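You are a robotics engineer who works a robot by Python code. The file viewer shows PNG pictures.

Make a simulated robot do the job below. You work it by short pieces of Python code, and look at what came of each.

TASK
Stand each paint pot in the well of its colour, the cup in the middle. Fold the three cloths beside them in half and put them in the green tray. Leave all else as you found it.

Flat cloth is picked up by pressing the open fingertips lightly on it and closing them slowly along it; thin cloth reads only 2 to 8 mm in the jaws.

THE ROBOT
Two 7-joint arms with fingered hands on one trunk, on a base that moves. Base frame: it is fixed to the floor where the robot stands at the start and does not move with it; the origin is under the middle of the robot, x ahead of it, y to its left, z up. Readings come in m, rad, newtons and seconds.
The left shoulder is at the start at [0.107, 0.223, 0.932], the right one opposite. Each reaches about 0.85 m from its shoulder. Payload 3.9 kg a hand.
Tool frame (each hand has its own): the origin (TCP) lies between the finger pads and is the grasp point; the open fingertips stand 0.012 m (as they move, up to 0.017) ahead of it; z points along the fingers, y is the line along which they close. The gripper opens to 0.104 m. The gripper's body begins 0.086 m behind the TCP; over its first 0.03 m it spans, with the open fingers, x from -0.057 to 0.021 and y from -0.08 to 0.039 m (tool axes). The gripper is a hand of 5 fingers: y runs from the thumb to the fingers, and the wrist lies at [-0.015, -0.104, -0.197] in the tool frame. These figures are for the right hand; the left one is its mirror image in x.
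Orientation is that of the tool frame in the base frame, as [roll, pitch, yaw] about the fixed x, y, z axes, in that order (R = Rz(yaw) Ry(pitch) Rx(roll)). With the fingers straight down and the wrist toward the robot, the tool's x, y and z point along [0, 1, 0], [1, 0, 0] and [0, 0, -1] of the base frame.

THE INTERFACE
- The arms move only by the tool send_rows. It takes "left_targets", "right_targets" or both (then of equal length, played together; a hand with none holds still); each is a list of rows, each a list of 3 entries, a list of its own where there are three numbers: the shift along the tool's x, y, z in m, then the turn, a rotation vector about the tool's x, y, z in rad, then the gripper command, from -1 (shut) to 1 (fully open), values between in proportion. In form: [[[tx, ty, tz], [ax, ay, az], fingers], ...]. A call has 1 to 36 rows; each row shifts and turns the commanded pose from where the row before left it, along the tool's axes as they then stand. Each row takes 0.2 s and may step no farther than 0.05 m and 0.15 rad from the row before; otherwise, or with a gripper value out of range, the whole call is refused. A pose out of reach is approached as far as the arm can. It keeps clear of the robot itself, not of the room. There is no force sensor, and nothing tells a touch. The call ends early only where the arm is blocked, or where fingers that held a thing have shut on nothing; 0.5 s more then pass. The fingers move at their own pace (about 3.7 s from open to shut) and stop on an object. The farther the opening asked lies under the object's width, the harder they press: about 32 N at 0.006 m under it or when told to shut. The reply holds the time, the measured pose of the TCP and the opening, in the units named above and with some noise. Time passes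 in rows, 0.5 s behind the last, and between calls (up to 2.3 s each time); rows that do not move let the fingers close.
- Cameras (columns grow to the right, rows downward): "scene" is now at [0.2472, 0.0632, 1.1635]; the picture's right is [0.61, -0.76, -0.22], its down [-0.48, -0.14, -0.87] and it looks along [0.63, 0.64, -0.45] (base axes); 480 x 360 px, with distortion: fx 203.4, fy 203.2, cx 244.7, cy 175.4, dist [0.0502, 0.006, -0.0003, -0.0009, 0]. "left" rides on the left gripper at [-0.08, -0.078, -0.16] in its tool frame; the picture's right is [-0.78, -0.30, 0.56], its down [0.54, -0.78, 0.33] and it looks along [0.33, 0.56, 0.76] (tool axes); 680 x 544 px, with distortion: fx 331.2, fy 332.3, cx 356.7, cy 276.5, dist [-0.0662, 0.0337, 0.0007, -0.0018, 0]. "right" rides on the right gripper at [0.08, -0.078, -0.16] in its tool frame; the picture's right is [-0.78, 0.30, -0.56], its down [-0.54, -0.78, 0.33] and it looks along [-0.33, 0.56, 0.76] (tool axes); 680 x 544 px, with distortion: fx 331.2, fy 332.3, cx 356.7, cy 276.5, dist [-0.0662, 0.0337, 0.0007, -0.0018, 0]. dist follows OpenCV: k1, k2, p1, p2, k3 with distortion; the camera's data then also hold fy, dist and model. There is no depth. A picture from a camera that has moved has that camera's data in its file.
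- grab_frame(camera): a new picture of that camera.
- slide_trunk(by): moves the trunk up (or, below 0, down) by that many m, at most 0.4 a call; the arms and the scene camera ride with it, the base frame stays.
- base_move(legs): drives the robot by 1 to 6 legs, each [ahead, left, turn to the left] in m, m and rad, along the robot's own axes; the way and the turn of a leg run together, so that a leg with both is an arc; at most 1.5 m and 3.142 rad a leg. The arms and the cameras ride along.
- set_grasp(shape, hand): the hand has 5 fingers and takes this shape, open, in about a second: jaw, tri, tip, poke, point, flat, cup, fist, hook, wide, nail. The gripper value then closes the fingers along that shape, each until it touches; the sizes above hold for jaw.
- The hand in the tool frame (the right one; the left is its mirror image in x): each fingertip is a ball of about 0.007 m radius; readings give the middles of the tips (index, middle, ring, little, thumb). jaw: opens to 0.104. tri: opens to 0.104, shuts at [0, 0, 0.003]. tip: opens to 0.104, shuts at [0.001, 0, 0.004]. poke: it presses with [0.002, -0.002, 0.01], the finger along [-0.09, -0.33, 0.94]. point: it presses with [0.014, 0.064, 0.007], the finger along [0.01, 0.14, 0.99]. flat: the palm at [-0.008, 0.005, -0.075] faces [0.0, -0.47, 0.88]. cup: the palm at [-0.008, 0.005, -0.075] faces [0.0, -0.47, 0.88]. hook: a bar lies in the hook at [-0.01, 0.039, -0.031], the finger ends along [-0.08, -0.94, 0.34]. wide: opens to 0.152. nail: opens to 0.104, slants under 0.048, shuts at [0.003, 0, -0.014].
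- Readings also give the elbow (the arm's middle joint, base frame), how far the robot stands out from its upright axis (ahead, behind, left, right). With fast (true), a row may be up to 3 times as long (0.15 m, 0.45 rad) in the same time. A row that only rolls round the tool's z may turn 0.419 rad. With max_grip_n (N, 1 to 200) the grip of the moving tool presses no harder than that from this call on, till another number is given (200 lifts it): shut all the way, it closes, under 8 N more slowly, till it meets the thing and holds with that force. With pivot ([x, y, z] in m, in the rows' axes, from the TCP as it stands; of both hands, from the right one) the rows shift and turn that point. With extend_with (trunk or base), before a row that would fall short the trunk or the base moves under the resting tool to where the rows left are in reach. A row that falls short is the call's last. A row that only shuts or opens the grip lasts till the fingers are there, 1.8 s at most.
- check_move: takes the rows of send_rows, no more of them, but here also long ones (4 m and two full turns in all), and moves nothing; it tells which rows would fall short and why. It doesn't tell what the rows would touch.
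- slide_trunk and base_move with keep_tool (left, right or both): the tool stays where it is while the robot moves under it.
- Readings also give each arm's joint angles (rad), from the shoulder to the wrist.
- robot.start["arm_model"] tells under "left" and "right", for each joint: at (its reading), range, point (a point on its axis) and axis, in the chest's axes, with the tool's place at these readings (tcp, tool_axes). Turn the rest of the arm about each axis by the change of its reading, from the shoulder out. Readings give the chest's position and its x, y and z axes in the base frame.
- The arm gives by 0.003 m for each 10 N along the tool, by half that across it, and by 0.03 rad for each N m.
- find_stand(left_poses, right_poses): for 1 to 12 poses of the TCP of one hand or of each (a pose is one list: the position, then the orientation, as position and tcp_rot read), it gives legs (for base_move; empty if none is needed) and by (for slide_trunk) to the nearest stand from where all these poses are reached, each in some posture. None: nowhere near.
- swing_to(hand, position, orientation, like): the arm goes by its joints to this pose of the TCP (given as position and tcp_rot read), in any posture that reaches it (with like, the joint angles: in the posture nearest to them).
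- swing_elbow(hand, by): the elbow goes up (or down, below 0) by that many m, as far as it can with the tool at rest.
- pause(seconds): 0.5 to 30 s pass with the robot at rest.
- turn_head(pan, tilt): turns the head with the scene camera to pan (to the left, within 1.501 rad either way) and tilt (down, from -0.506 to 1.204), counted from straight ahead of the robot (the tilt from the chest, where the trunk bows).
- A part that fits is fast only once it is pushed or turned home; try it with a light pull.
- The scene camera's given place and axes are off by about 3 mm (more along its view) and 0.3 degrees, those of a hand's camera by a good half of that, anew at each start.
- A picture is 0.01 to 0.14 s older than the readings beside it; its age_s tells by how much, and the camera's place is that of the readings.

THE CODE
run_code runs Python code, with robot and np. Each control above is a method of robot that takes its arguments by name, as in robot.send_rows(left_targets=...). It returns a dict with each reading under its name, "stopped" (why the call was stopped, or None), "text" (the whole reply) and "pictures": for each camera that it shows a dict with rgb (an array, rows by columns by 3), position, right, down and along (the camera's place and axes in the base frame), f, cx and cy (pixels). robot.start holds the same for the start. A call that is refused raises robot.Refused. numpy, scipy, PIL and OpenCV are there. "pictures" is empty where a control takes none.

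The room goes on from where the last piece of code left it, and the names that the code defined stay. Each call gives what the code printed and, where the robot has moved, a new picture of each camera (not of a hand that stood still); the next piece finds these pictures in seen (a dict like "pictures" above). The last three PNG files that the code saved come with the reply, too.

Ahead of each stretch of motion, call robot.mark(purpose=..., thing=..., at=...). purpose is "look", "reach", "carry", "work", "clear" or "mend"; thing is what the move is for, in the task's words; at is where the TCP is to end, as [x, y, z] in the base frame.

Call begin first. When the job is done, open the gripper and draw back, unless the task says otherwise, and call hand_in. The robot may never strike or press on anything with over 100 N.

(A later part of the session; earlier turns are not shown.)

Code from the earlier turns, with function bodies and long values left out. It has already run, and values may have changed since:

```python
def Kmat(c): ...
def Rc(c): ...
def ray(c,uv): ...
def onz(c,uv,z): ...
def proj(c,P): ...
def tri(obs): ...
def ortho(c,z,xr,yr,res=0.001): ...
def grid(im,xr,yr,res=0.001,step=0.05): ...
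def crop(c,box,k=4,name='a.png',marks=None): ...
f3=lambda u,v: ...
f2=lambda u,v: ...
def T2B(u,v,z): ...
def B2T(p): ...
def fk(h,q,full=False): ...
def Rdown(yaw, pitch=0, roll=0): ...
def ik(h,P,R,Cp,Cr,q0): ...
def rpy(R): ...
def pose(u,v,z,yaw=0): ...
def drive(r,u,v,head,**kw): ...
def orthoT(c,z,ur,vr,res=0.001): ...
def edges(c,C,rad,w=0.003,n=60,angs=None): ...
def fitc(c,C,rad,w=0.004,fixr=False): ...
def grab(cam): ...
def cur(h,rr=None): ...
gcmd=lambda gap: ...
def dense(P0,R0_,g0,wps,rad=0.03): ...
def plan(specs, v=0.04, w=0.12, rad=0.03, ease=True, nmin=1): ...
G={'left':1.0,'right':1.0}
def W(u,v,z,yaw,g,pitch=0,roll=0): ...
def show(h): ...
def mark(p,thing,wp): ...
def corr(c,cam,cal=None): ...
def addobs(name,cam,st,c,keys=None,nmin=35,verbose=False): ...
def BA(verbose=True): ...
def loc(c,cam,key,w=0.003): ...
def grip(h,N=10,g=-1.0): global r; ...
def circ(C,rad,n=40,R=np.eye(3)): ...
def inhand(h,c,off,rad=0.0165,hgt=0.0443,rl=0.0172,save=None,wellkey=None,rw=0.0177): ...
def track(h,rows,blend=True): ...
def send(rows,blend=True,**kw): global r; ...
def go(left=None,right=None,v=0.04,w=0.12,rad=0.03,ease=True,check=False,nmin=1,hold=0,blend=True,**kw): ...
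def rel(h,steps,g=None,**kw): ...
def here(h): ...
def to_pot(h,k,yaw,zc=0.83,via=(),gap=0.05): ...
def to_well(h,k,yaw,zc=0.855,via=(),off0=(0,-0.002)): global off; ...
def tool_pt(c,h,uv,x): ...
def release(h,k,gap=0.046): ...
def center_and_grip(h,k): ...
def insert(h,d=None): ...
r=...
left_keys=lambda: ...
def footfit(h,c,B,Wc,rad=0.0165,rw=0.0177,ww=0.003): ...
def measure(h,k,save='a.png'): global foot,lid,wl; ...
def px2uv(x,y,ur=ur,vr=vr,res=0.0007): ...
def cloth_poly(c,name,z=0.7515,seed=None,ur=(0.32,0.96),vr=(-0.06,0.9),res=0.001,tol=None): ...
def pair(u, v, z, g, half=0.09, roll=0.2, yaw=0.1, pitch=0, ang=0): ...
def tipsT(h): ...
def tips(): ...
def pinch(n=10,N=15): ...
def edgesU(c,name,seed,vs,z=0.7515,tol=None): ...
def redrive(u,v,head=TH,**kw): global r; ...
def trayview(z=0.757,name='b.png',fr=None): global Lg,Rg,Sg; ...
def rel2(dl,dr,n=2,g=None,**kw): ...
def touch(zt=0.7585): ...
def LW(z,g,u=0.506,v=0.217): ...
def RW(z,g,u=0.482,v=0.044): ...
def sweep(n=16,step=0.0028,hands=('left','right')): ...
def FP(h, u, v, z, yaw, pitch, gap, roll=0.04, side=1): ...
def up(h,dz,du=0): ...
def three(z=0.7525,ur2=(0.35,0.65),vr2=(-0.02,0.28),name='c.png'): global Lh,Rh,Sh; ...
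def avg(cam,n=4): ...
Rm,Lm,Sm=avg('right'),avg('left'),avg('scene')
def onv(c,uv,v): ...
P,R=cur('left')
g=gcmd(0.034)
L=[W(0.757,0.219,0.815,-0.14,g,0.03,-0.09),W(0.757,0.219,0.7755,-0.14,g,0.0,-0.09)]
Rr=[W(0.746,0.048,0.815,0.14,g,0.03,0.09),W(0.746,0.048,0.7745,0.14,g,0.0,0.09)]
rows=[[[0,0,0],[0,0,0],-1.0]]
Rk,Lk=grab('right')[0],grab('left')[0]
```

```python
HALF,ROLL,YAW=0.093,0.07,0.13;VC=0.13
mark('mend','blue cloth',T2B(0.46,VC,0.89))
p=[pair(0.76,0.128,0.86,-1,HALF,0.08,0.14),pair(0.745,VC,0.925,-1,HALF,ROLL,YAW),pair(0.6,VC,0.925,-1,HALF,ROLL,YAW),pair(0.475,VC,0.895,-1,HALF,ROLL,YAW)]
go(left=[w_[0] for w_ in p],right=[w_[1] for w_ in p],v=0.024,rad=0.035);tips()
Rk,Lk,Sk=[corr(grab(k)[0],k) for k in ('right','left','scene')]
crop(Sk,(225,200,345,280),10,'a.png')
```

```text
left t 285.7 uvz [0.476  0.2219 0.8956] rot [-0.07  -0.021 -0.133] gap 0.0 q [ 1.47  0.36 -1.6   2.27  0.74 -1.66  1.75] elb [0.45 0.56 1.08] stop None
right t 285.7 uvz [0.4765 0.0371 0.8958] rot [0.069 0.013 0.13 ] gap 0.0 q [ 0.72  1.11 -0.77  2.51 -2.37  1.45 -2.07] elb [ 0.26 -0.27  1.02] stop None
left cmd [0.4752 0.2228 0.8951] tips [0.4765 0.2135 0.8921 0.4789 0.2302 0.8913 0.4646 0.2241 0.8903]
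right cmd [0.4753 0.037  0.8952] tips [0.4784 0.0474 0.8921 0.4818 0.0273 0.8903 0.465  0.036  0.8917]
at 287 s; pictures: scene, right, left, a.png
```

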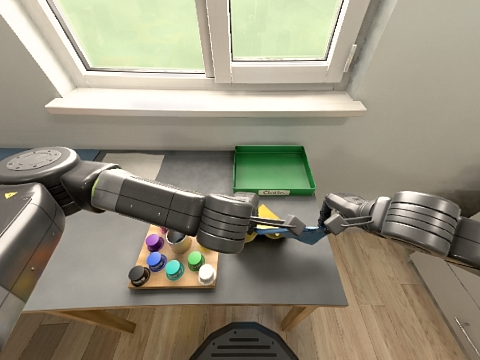

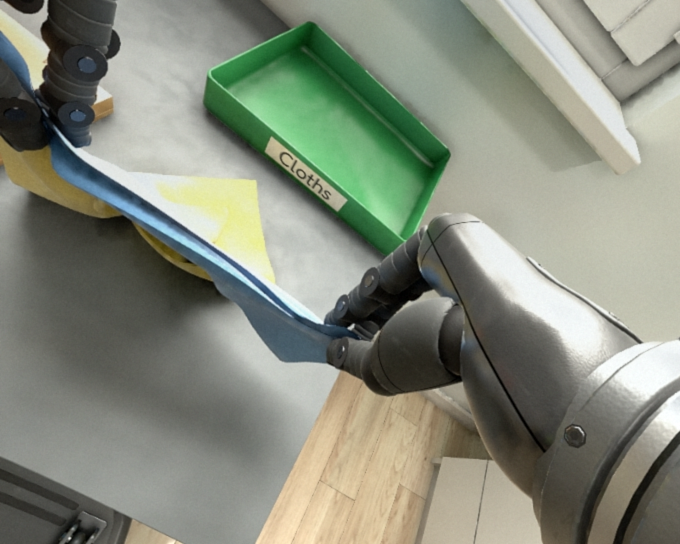

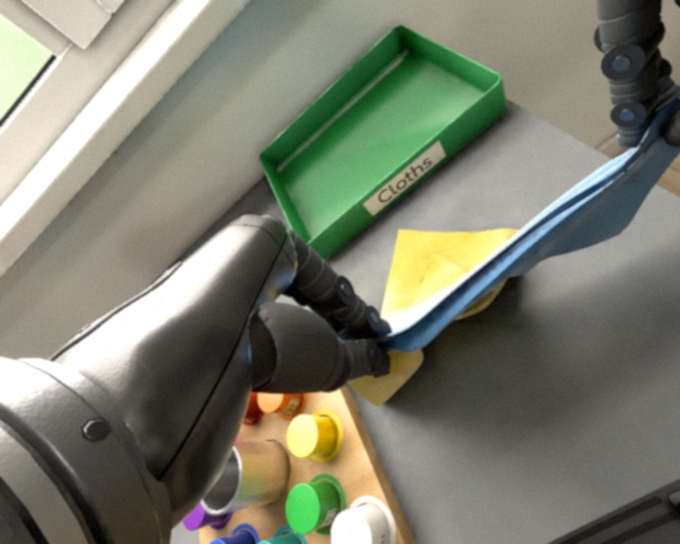

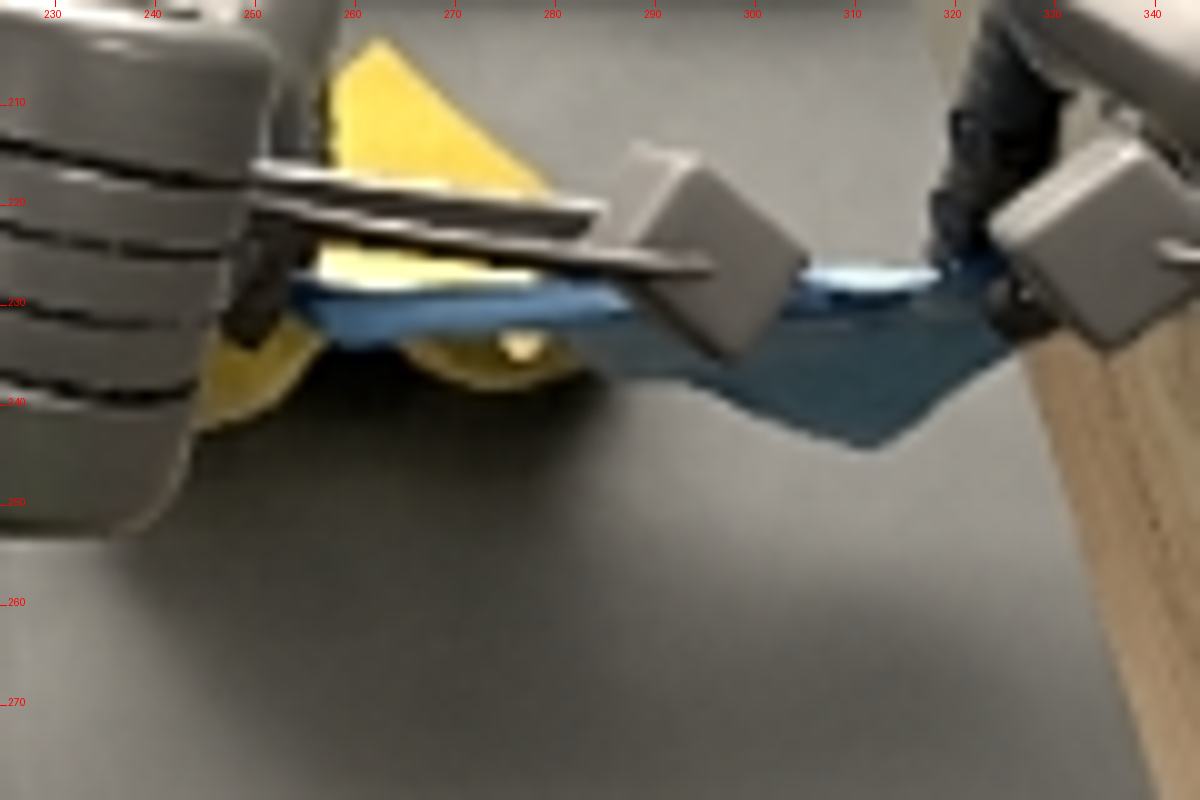

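```python
print(B2T(tri([(Rk,(256,180)),(Lk,(399,230))])[0]))
def pairP(uP,z,ang,g=-1,vP=0.225,pitch=0.0):
    return pair(uP+np.sin(ang)*HALF,vP-np.cos(ang)*HALF,z,g,HALF,ROLL,YAW,pitch,ang)
p=[pairP(0.44,0.97,0.3),pairP(0.405,1.03,0.52),pairP(0.425,1.0,0.45),pairP(0.52,0.92,0.1),pairP(0.54,0.853,0.0),pairP(0.613,0.777,0.0,pitch=0.1)]
ok=go(left=[w_[0] for w_ in p],right=[w_[1] for w_ in p],v=0.018,rad=0.012,check=True)
```

```text
[0.6424 0.172  0.7485]
28 every row is in reach
left
at 287 s; pictures: scene
```

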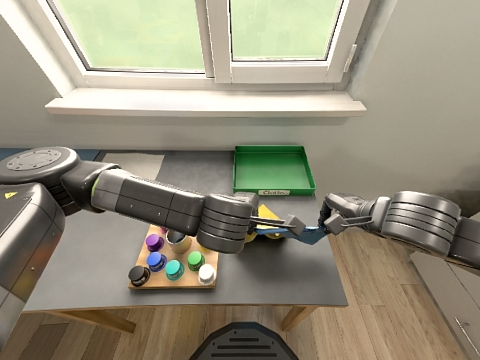

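```python
mark('mend','yellow cloth',T2B(0.405,0.225,1.03))
go(left=[w_[0] for w_ in p[:2]],right=[w_[1] for w_ in p[:2]],v=0.02,rad=0.03)
```

```text
left t 289.0 uvz [0.4055 0.2245 1.0304] rot [-0.072 -0.014  0.397] gap 0.0 q [ 2.1   0.1  -1.52  2.27  1.56 -1.84  2.54] elb [0.44 0.47 1.28] stop None
right t 289.0 uvz [0.4961 0.0636 1.0302] rot [0.067 0.021 0.651] gap 0.0 q [ 1.15  0.98 -0.63  2.28 -1.7   1.55 -2.63] elb [ 0.32 -0.25  1.06] stop None
at 289 s; pictures: scene, right, left
```

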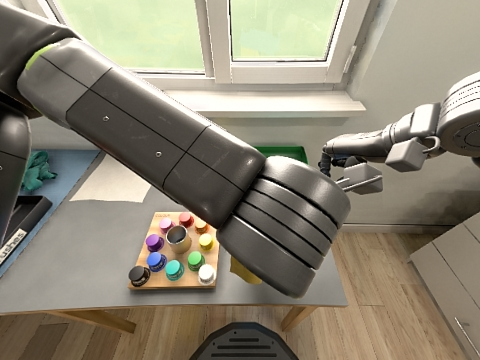

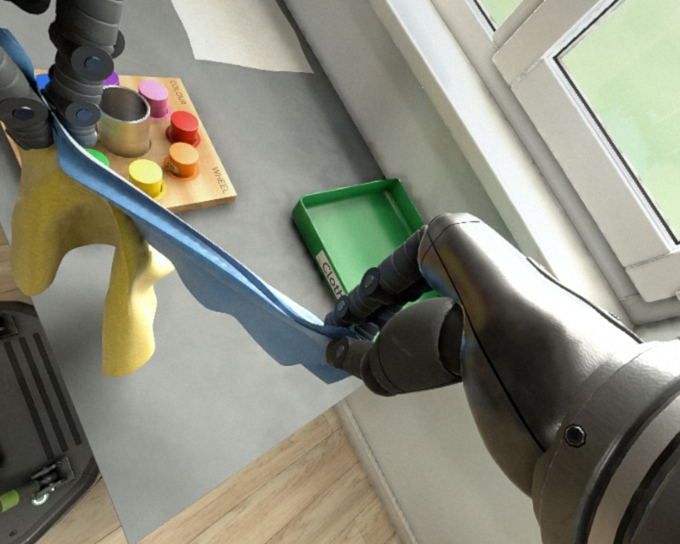

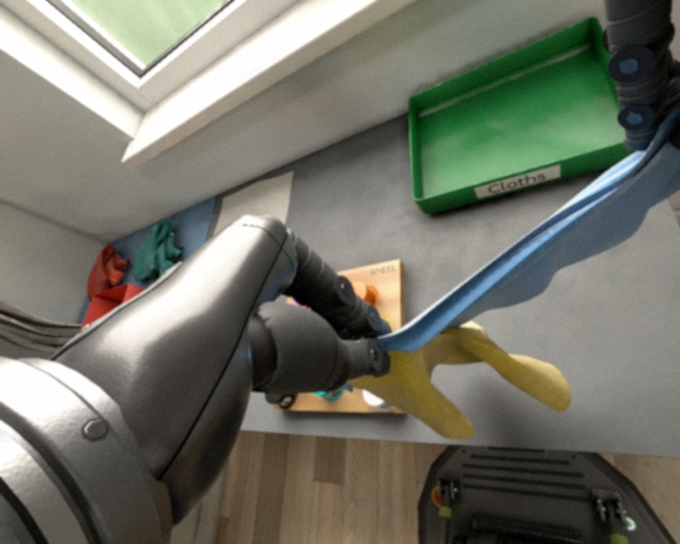

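```python
import inspect
from PIL import Image
for cam,nm in [('scene','a.png'),('left','b.png'),('right','c.png')]:
    pic,_=grab(cam)
    im=Image.fromarray(pic['rgb'])
    if cam=='scene': im=im.resize((960,720),Image.LANCZOS)
    im.save(nm)
```

```text
at 290 s; pictures: a.png, b.png, c.png
```

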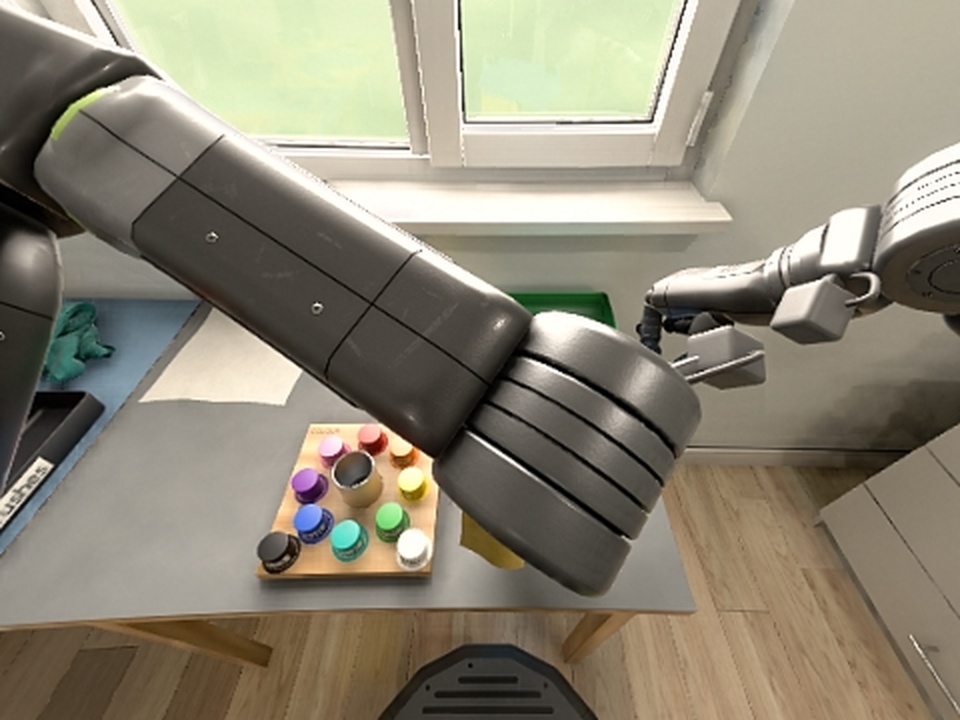

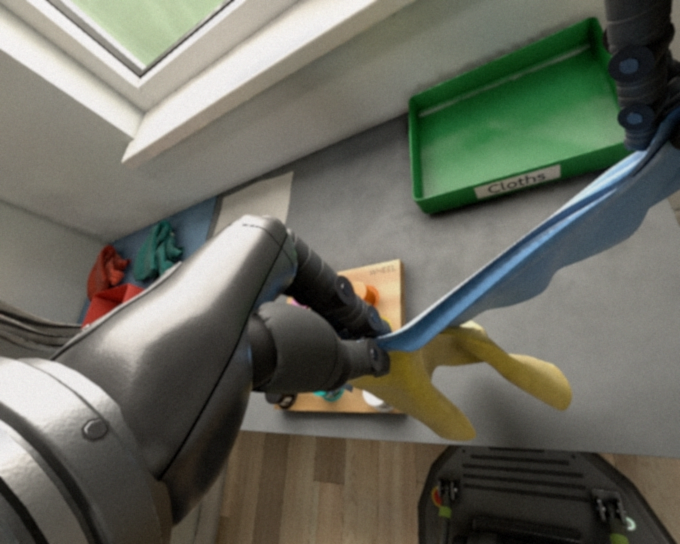

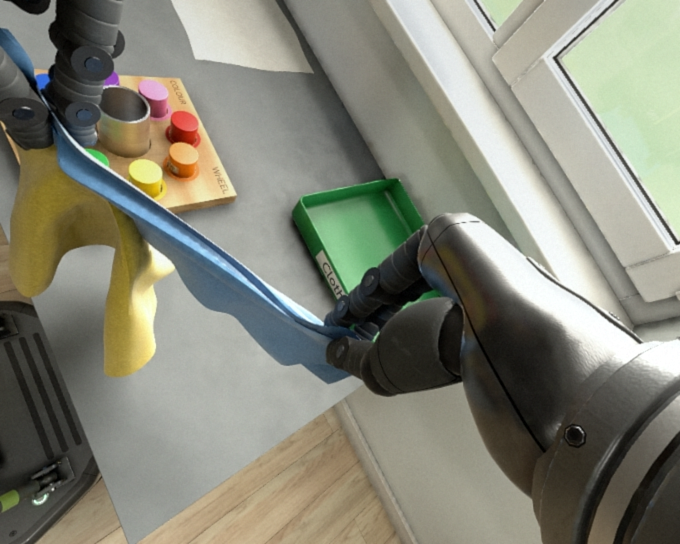

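```python
mark('mend','blue and yellow cloths',p[-1][0])
go(left=[w[0] for w in p[2:]],right=[w[1] for w in p[2:]],v=0.018,rad=0.012)
tips()
three(0.755,(0.33,0.68),(-0.02,0.32))
```

```text
left t 294.5 uvz [0.6121 0.2236 0.7789] rot [-0.053 -0.105 -0.129] gap 0.0 q [ 1.58  0.27 -2.08  1.76  0.55 -1.05  1.87] elb [0.46 0.53 1.11] stop None
right t 294.5 uvz [0.6126 0.0401 0.7775] rot [ 0.091 -0.084  0.13 ] gap 0.0 q [ 0.66  0.86 -0.91  1.94 -2.67  1.04 -2.26] elb [ 0.28 -0.22  0.96] stop None
left cmd [0.6128 0.2248 0.7773] tips [0.6129 0.2152 0.7756 0.6152 0.2319 0.7747 0.6012 0.2256 0.7726]
right cmd [0.6129 0.0392 0.7771] tips [0.6148 0.0504 0.7741 0.6174 0.0309 0.7735 0.6023 0.0407 0.7726]
at 295 s; pictures: scene, right, left, c.png
```

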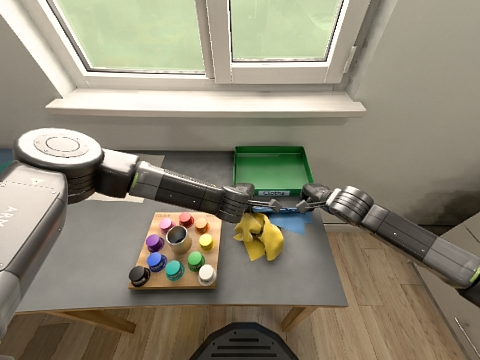

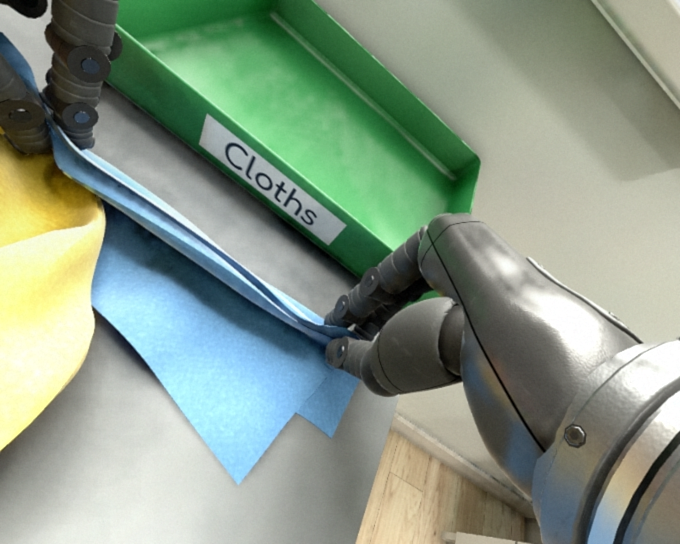

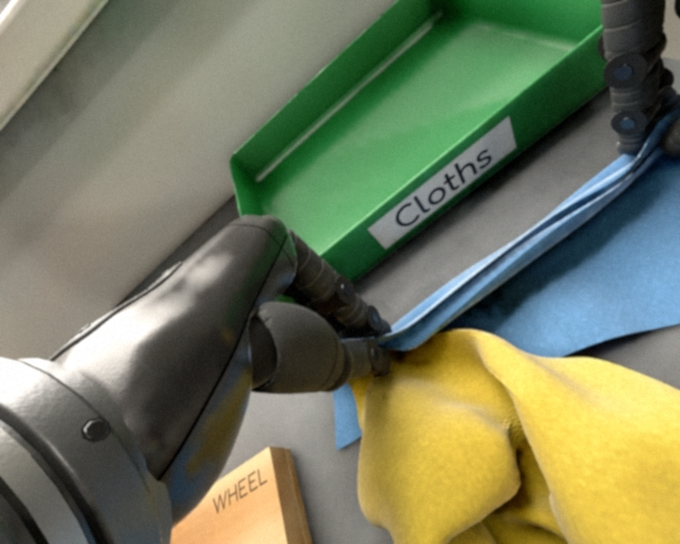

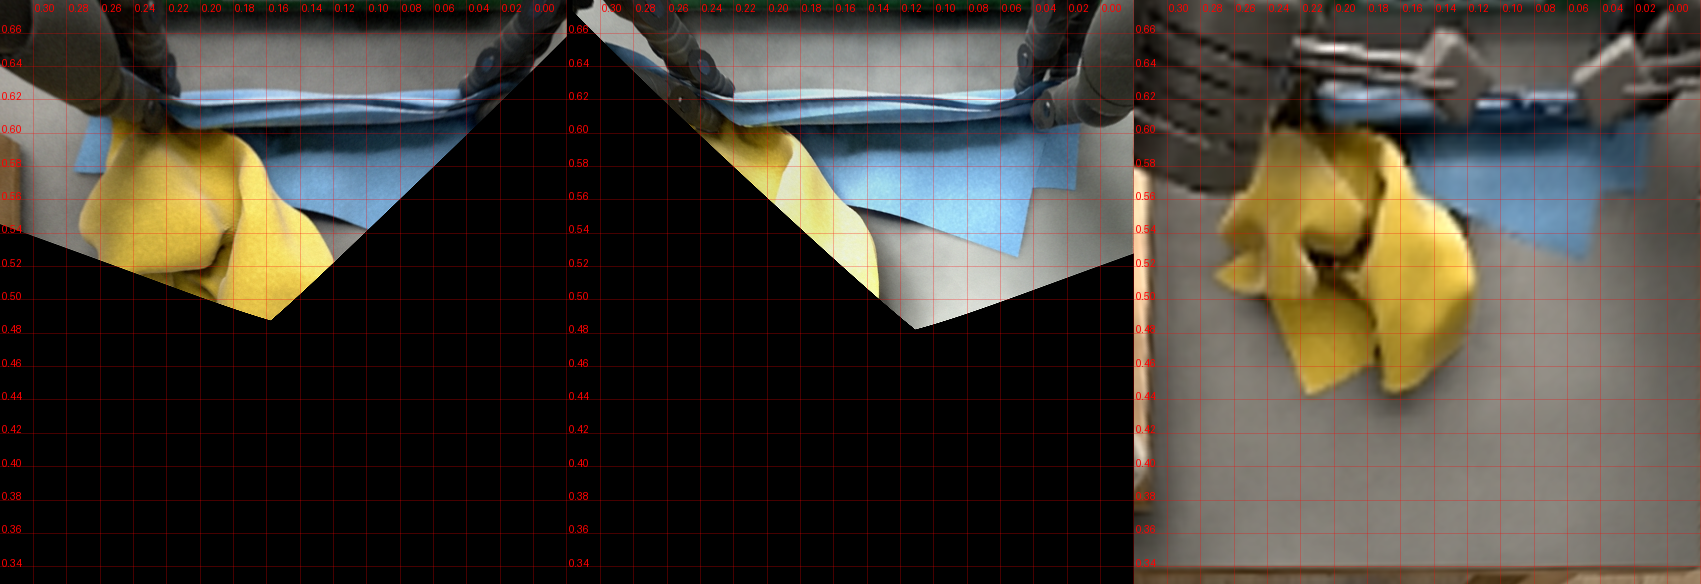

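```python
a=pairP(0.613,0.768,0,g=-1,pitch=0.1)
mark('clear','blue and yellow cloths',pairP(0.52,0.90,0)[0])
g1=gcmd(0.03)
b=pairP(0.613,0.770,0,g=g1,pitch=0.1)
go(left=[b[0]],right=[b[1]],v=0.01,hold=3)
c1=pairP(0.613,0.83,0,g=g1,pitch=0.05);c2=pairP(0.53,0.90,0,g=gcmd(0.04),pitch=0.0)
go(left=[c1[0],c2[0]],right=[c1[1],c2[1]],v=0.025,rad=0.03)
three(0.76,(0.38,0.68),(0.0,0.32))
```

```text
left t 295.9 uvz [0.6133 0.2261 0.7696] rot [-0.049 -0.112 -0.129] gap 0.0323 q [ 1.56  0.28 -2.08  1.74  0.52 -1.04  1.87] elb [0.46 0.53 1.1 ] stop None
right t 295.9 uvz [0.6131 0.0384 0.7705] rot [ 0.089 -0.085  0.13 ] gap 0.032 q [ 0.65  0.86 -0.91  1.93 -2.68  1.03 -2.26] elb [ 0.28 -0.22  0.96] stop None
left t 299.4 uvz [0.5297 0.2255 0.8995] rot [-0.066 -0.018 -0.129] gap 0.0403 q [ 1.87  0.33 -1.95  2.12  0.92 -1.25  1.87] elb [0.45 0.55 1.2 ] stop None
right t 299.4 uvz [0.5301 0.0393 0.8998] rot [0.064 0.014 0.135] gap 0.04 q [ 0.82  1.   -0.79  2.33 -2.34  1.46 -2.18] elb [ 0.29 -0.25  1.01] stop None
at 299 s; pictures: scene, right, left, c.png
```

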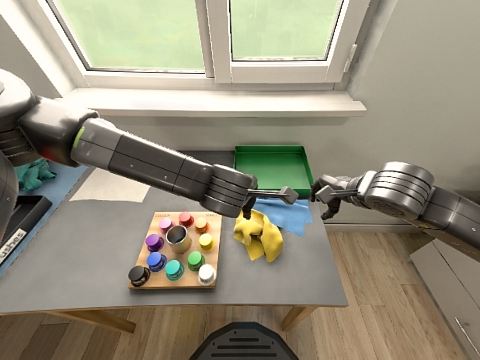

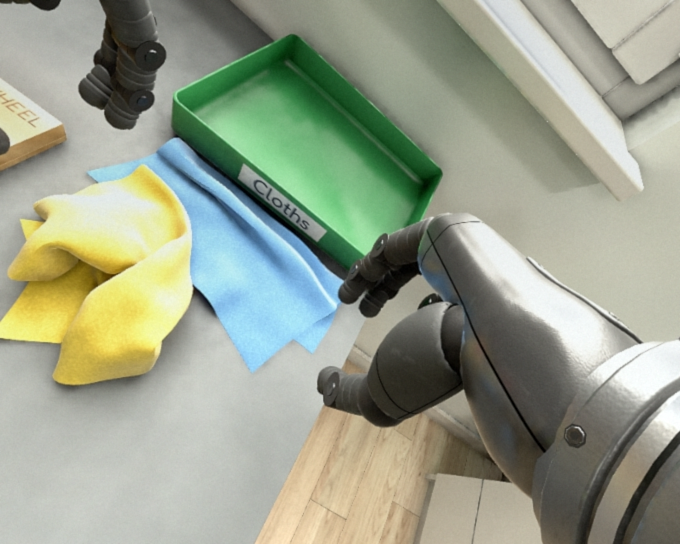

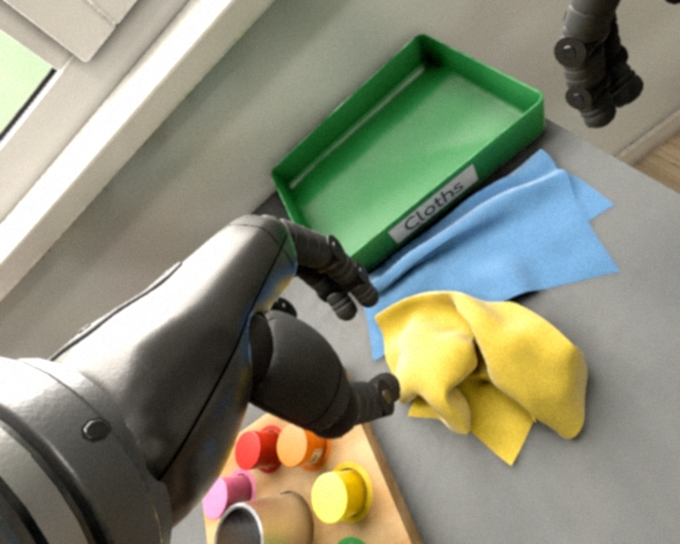

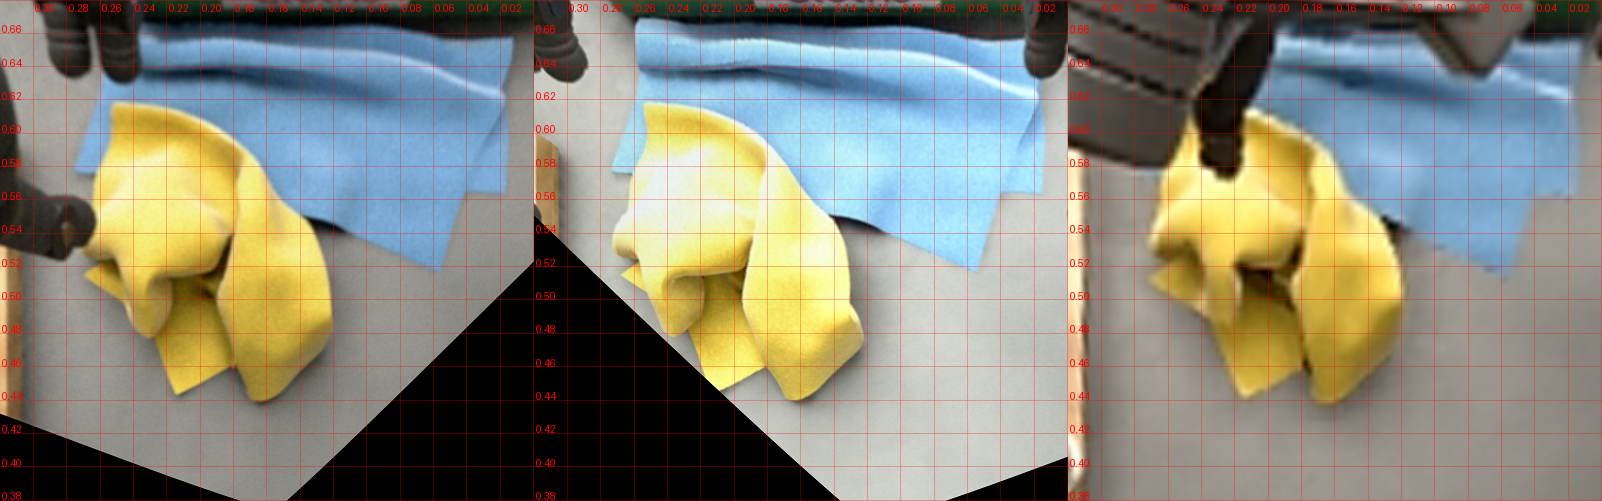

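```python
La,Ra,Sa=avg('left',6),avg('right',6),avg('scene',6)
crop(La,(355,270,605,480),5,'a.png');crop(Ra,(0,150,220,400),5,'b.png');crop(Sa,(220,195,320,275),10,'c.png')
```

```text
at 299 s; pictures: a.png, b.png, c.png
```

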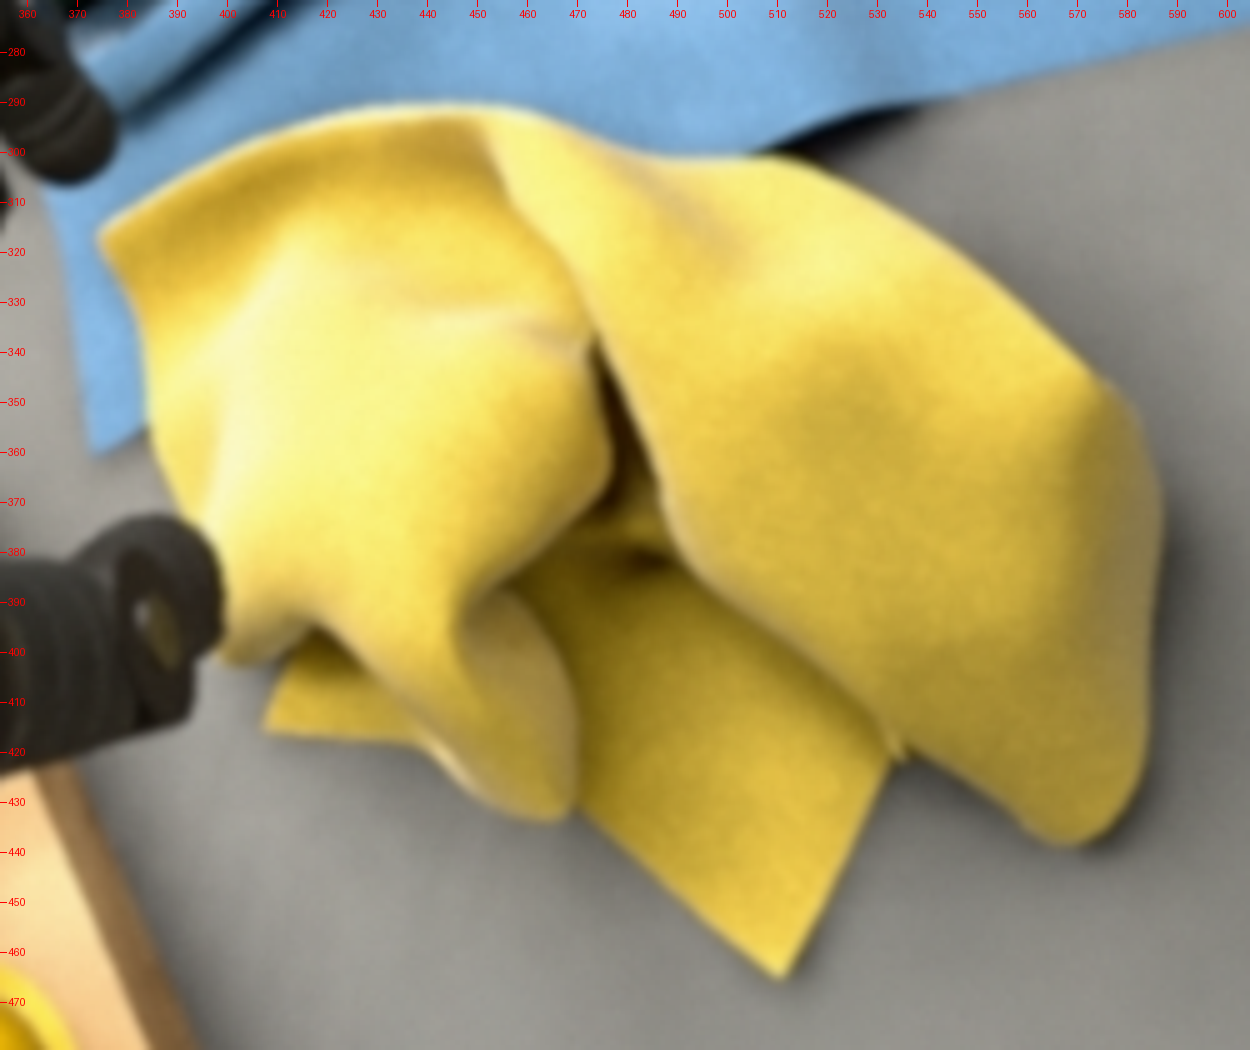

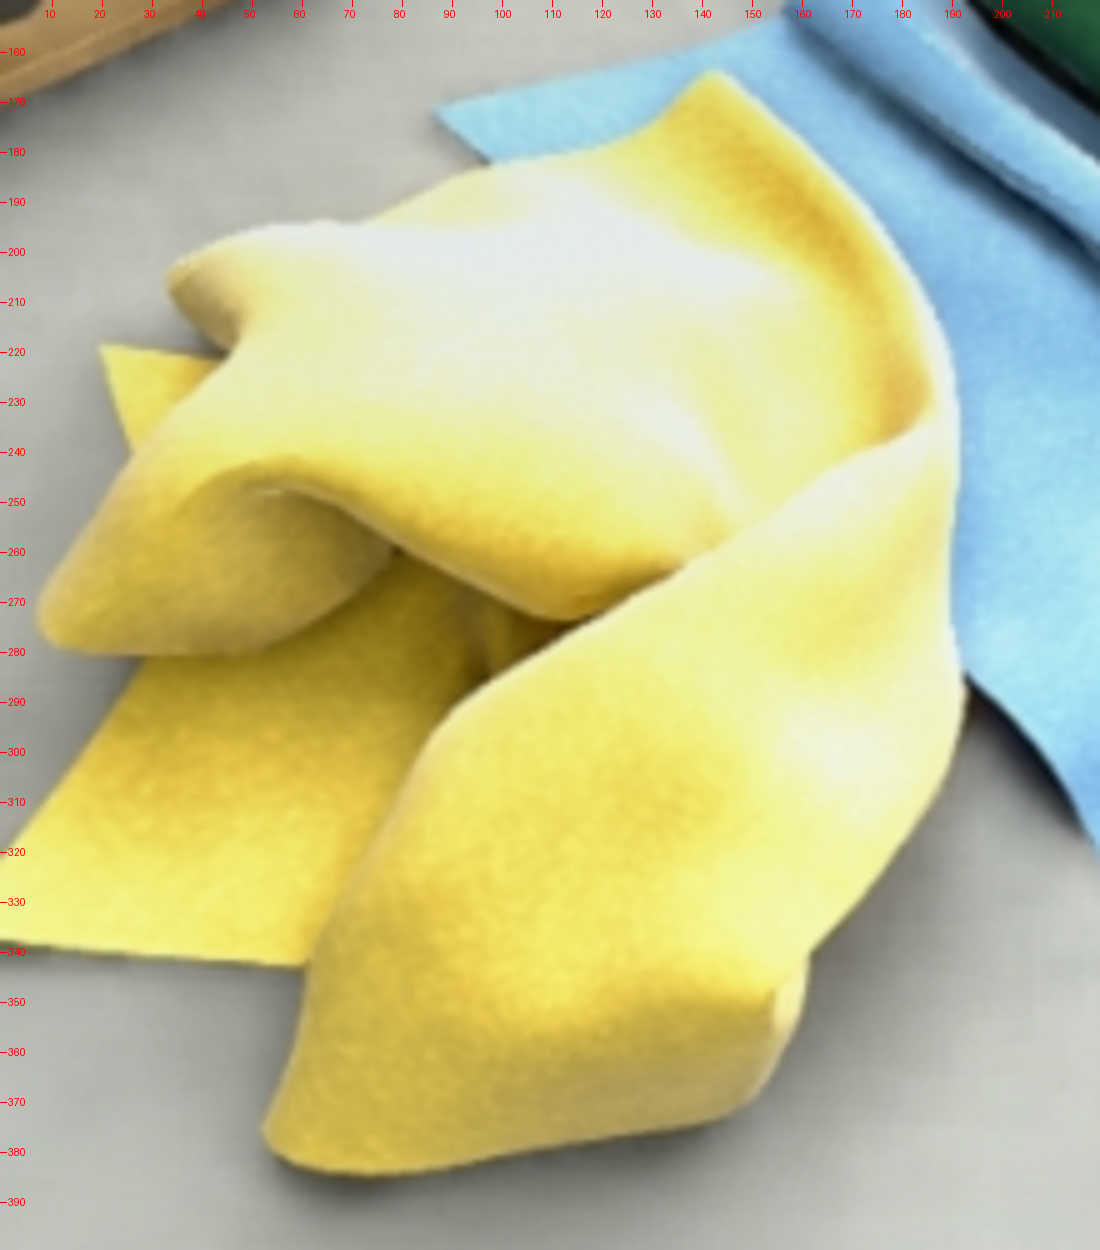

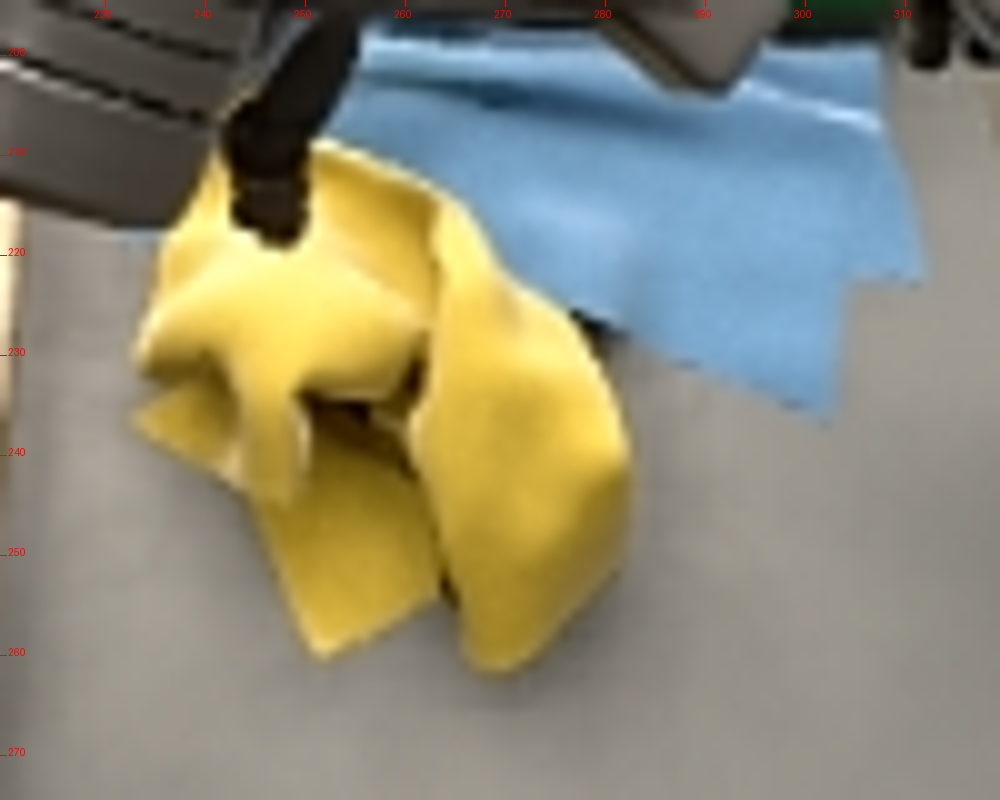

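```python
F_={'A':[(La,(374,317)),(Ra,(142,164))],
'B':[(La,(407.5,416)),(Ra,(20,219)),(Sa,(233,236.3))],
'C':[(La,(510.5,465.5)),(Sa,(251.5,260.3))],
'D':[(La,(567,438)),(Ra,(55,379)),(Sa,(269,261.3))],
'E':[(La,(464,433)),(Ra,(9,275)),(Sa,(247.5,244.5))],
'F':[(La,(401,401)),(Ra,(34,207)),(Sa,(233.5,230.5))],
'Gv':[(La,(574,346)),(Ra,(154,348)),(Sa,(281.5,239.5))],
'H':[(La,(451,293)),(Ra,(186,230)),(Sa,(263.5,215))],
'I':[(La,(447,393)),(Ra,(52,245)),(Sa,(249,234.5))],
'J':[(La,(490,381)),(Ra,(89,293)),(Sa,(261,238))],
'K':[(La,(475,368)),(Ra,(112,273)),(Sa,(259,233.5))]}
for k,o in F_.items():
    P,e=tri([(c,np.array(uv,float)) for c,uv in o]);print(k,B2T(P),e)
print(r['left_position'],r['right_position'])
```

```text
A [0.6148 0.2515 0.7648] [0.0, 0.1]
B [0.5158 0.2709 0.7552] [1.0, 1.2, 0.1]
C [0.4432 0.2149 0.7562] [0.7, 0.2]
D [0.4405 0.1668 0.7574] [3.1, 0.5, 0.7]
E [0.476  0.2266 0.7864] [0.9, 0.9, 0.2]
F [0.5279 0.2681 0.7651] [1.0, 1.5, 0.7]
Gv [0.485  0.1278 0.7974] [1.7, 1.4, 0.6]
H [0.5763 0.1737 0.7841] [1.4, 2.4, 0.6]
I [0.5039 0.2219 0.7945] [1.9, 2.5, 0.6]
J [0.4951 0.1873 0.7866] [3.3, 2.9, 0.3]
K [0.5152 0.1917 0.7744] [3.2, 2.5, 0.4]
[0.471, 0.331, 0.8995] [0.5103, 0.149, 0.8998]
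at 299 s; pictures: none, as the robot has not moved
```

```python
ur2=(0.43,0.56);vr2=(0.15,0.29)
Image.fromarray(np.hstack([np.array(grid(orthoT(cx_,0.783,ur2,vr2,0.00025),ur2,vr2,0.00025,0.01)) for cx_ in (La,Ra,Sa)])).save('c.png')
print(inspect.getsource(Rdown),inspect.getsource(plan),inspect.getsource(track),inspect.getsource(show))
g=gcmd(0.036)
wl=[W(0.488,0.226,0.86,-1.3,g,0,-0.05),W(0.488,0.226,0.782,-1.3,g,0,-0.05),W(0.49,0.22,0.95,-1.0,-1,0,-0.1),W(0.5,0.2,1.05,-0.5,-1,0,-0.4)]
print(go(left=wl,check=True,v=0.1,w=0.4) if 0 else '')
for k in range(1,5):
    try: go(left=wl[:k],check=True)
    except Exception as e: print(k,e)
for roll in (0.9,1.2,1.5):
  for yaw in (0,0.4):
    try: print(roll,yaw,go(right=[W(0.5,0.14,0.88,yaw,g,0,roll)],check=True))
    except Exception as e: print(e)
```

```text
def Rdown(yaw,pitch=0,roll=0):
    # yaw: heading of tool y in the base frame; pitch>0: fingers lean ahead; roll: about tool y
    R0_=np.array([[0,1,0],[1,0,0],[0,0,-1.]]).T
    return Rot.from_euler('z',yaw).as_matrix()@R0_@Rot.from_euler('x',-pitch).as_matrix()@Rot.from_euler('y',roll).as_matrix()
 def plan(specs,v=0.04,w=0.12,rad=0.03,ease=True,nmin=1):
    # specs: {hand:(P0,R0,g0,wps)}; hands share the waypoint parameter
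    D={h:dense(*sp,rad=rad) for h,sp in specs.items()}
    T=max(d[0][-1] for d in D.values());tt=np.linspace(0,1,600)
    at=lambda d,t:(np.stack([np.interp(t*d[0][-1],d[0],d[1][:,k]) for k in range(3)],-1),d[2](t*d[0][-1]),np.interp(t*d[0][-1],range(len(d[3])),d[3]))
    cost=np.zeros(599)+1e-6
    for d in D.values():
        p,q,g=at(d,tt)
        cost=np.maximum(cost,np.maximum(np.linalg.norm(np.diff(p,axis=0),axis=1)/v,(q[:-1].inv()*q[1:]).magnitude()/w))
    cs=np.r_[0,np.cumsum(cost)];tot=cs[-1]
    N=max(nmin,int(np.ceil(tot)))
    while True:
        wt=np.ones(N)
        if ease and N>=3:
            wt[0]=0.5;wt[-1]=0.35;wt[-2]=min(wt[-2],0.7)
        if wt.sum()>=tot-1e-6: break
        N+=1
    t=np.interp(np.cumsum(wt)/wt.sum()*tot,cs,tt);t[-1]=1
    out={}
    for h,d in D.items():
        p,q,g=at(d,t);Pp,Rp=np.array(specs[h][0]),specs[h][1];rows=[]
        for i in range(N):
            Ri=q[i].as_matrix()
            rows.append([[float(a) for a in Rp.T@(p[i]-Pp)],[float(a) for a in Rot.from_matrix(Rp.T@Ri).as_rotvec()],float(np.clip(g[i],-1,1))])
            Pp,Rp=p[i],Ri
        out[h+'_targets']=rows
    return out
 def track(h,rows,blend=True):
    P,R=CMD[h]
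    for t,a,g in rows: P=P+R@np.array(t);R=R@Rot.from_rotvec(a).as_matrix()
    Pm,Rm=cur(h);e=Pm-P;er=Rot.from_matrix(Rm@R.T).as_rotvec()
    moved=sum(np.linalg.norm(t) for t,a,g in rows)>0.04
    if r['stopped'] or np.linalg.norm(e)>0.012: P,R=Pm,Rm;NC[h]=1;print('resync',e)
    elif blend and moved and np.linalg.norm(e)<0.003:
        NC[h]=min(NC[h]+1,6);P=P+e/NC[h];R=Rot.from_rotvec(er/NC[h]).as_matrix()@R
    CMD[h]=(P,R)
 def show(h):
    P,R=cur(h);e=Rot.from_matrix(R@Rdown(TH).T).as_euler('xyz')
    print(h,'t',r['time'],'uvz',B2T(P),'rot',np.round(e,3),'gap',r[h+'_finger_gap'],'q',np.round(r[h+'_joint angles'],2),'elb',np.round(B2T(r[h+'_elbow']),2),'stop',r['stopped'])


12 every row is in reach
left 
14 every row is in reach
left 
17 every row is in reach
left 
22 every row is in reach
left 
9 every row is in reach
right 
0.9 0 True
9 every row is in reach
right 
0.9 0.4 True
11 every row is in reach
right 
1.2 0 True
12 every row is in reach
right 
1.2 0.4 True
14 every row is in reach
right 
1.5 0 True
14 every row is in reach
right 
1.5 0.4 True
at 299 s; pictures: scene, c.png
```

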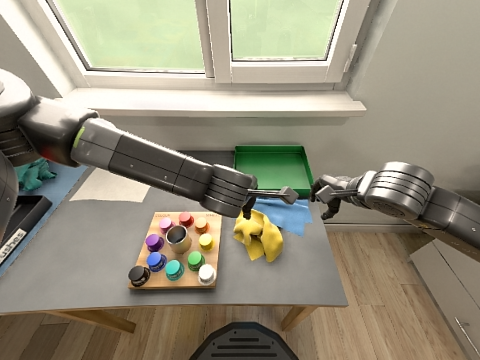

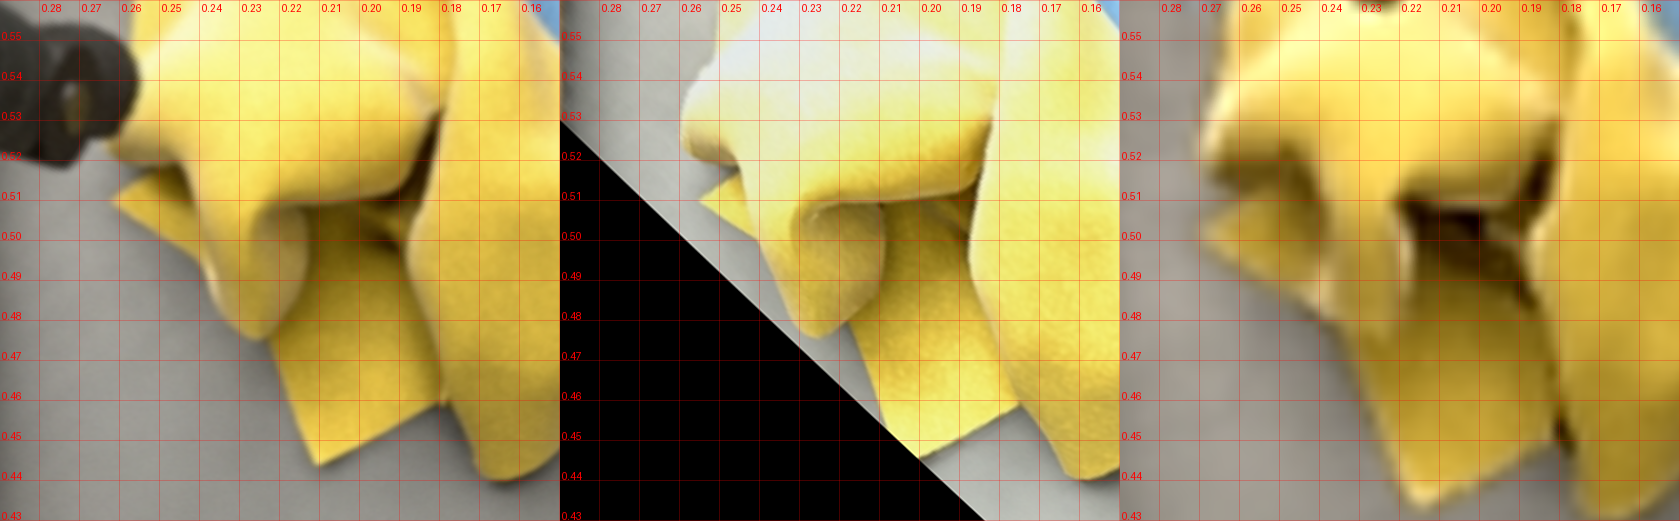

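```python
g=gcmd(0.04)
wl=[W(0.492,0.228,0.84,-1.35,g,0,-0.03),W(0.492,0.228,0.779,-1.35,g,0,-0.03)]
mark('mend','yellow cloth',wl[-1])
go(left=wl,v=0.025,w=0.14,rad=0.025)
send({'left_targets':[[[0,0,0],[0,0,0],-1]]},False,max_grip_n=7.5)
tips()
```

```text
left t 302.5 uvz [0.4918 0.2284 0.7781] rot [-0.033 -0.003 -1.351] gap 0.0405 q [ 1.75  0.4  -2.25  1.9   1.23 -0.3   0.35] elb [0.45 0.58 1.16] stop None
left t 305.6 uvz [0.4916 0.2285 0.7783] rot [-0.033 -0.003 -1.351] gap 0.0 q [ 1.75  0.4  -2.25  1.9   1.23 -0.3   0.35] elb [0.45 0.58 1.16] stop None
left cmd [0.492  0.2281 0.7789] tips [0.4819 0.2251 0.7744 0.5019 0.2277 0.7731 0.4902 0.2381 0.7738]
right cmd [0.53   0.0391 0.9   ] tips [0.5567 0.0512 0.8973 0.5583 0.0353 0.8958 0.5018 0.036  0.8971]
at 306 s; pictures: scene, left
```

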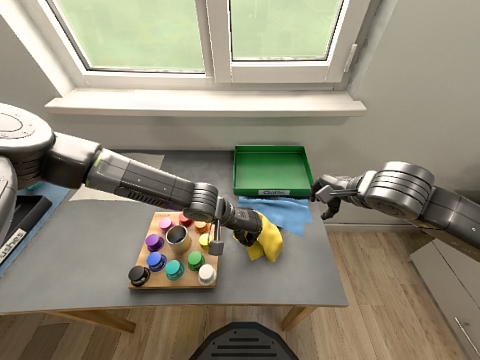

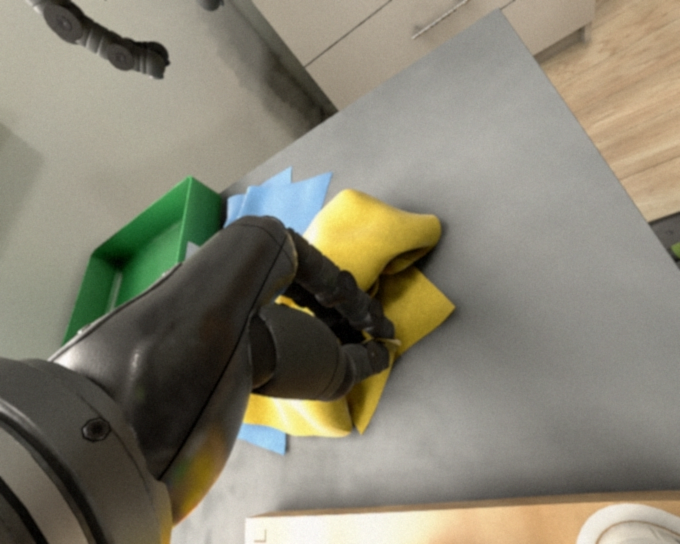

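```python
print(B2T(onz(Sa,np.array([410,259.]),0.08)),B2T(onz(Sa,np.array([479,330.]),0.08)))
wl=[W(0.488,0.225,0.86,-1.3,-1,0,-0.05),W(0.48,0.2,1.05,-0.7,-1,0,-0.35)]
gr=gcmd(0.06)
wr=[W(0.51,0.01,0.91,0.1,gr,0,0.45),W(0.48,-0.01,0.90,0.0,gr,0,1.2)]
mark('mend','yellow cloth',wl[-1])
go(left=wl,right=wr,v=0.022,w=0.1,rad=0.03,max_grip_n=20)
La,Ra,Sa=avg('left',3),avg('right',3),avg('scene',3)
```

```text
[ 0.7183 -0.7578  0.08  ] [ 0.4029 -0.8797  0.08  ]
left t 310.7 uvz [0.48   0.2012 1.0496] rot [-0.345 -0.068 -0.692] gap 0.0 q [ 2.26  0.56 -1.95  2.11  1.73 -0.62  0.98] elb [0.38 0.62 1.3 ] stop None
right t 310.7 uvz [ 0.4797 -0.0096  0.9006] rot [1.192 0.192 0.132] gap 0.058 q [-0.24  0.59  0.42  2.06 -1.42  1.1  -2.82] elb [ 0.08 -0.17  0.88] stop None
at 311 s; pictures: scene, right, left
```

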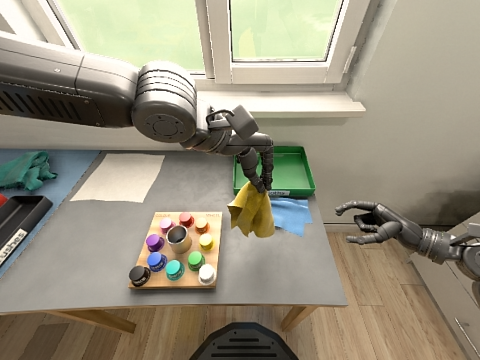

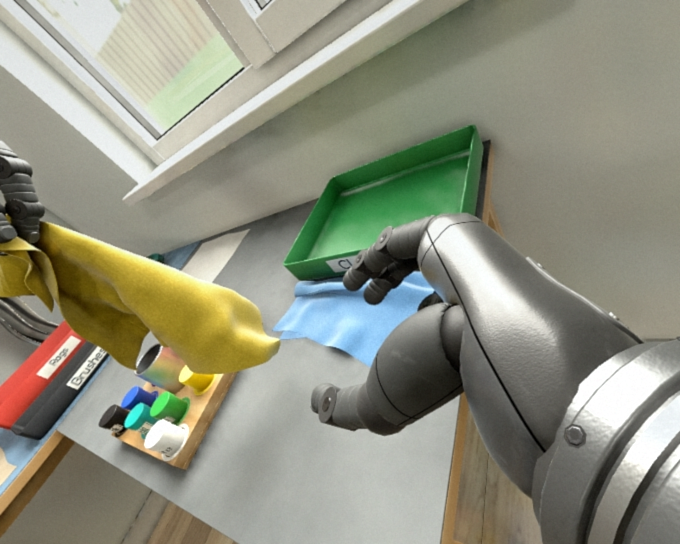

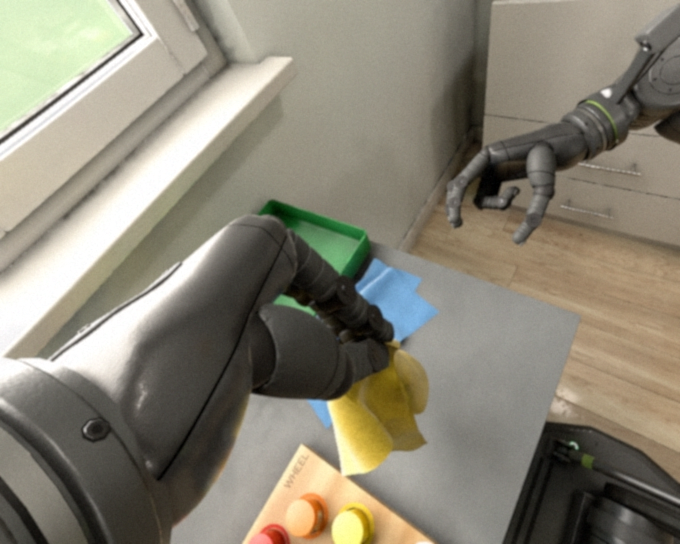

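```python
La,Ra,Sa=avg('left',5),avg('right',5),avg('scene',8)
crop(La,(310,320,450,490),6,'a.png');crop(Ra,(0,190,300,400),4,'b.png');crop(Sa,(220,170,290,250),12,'c.png')
```

```text
at 311 s; pictures: a.png, b.png, c.png
```

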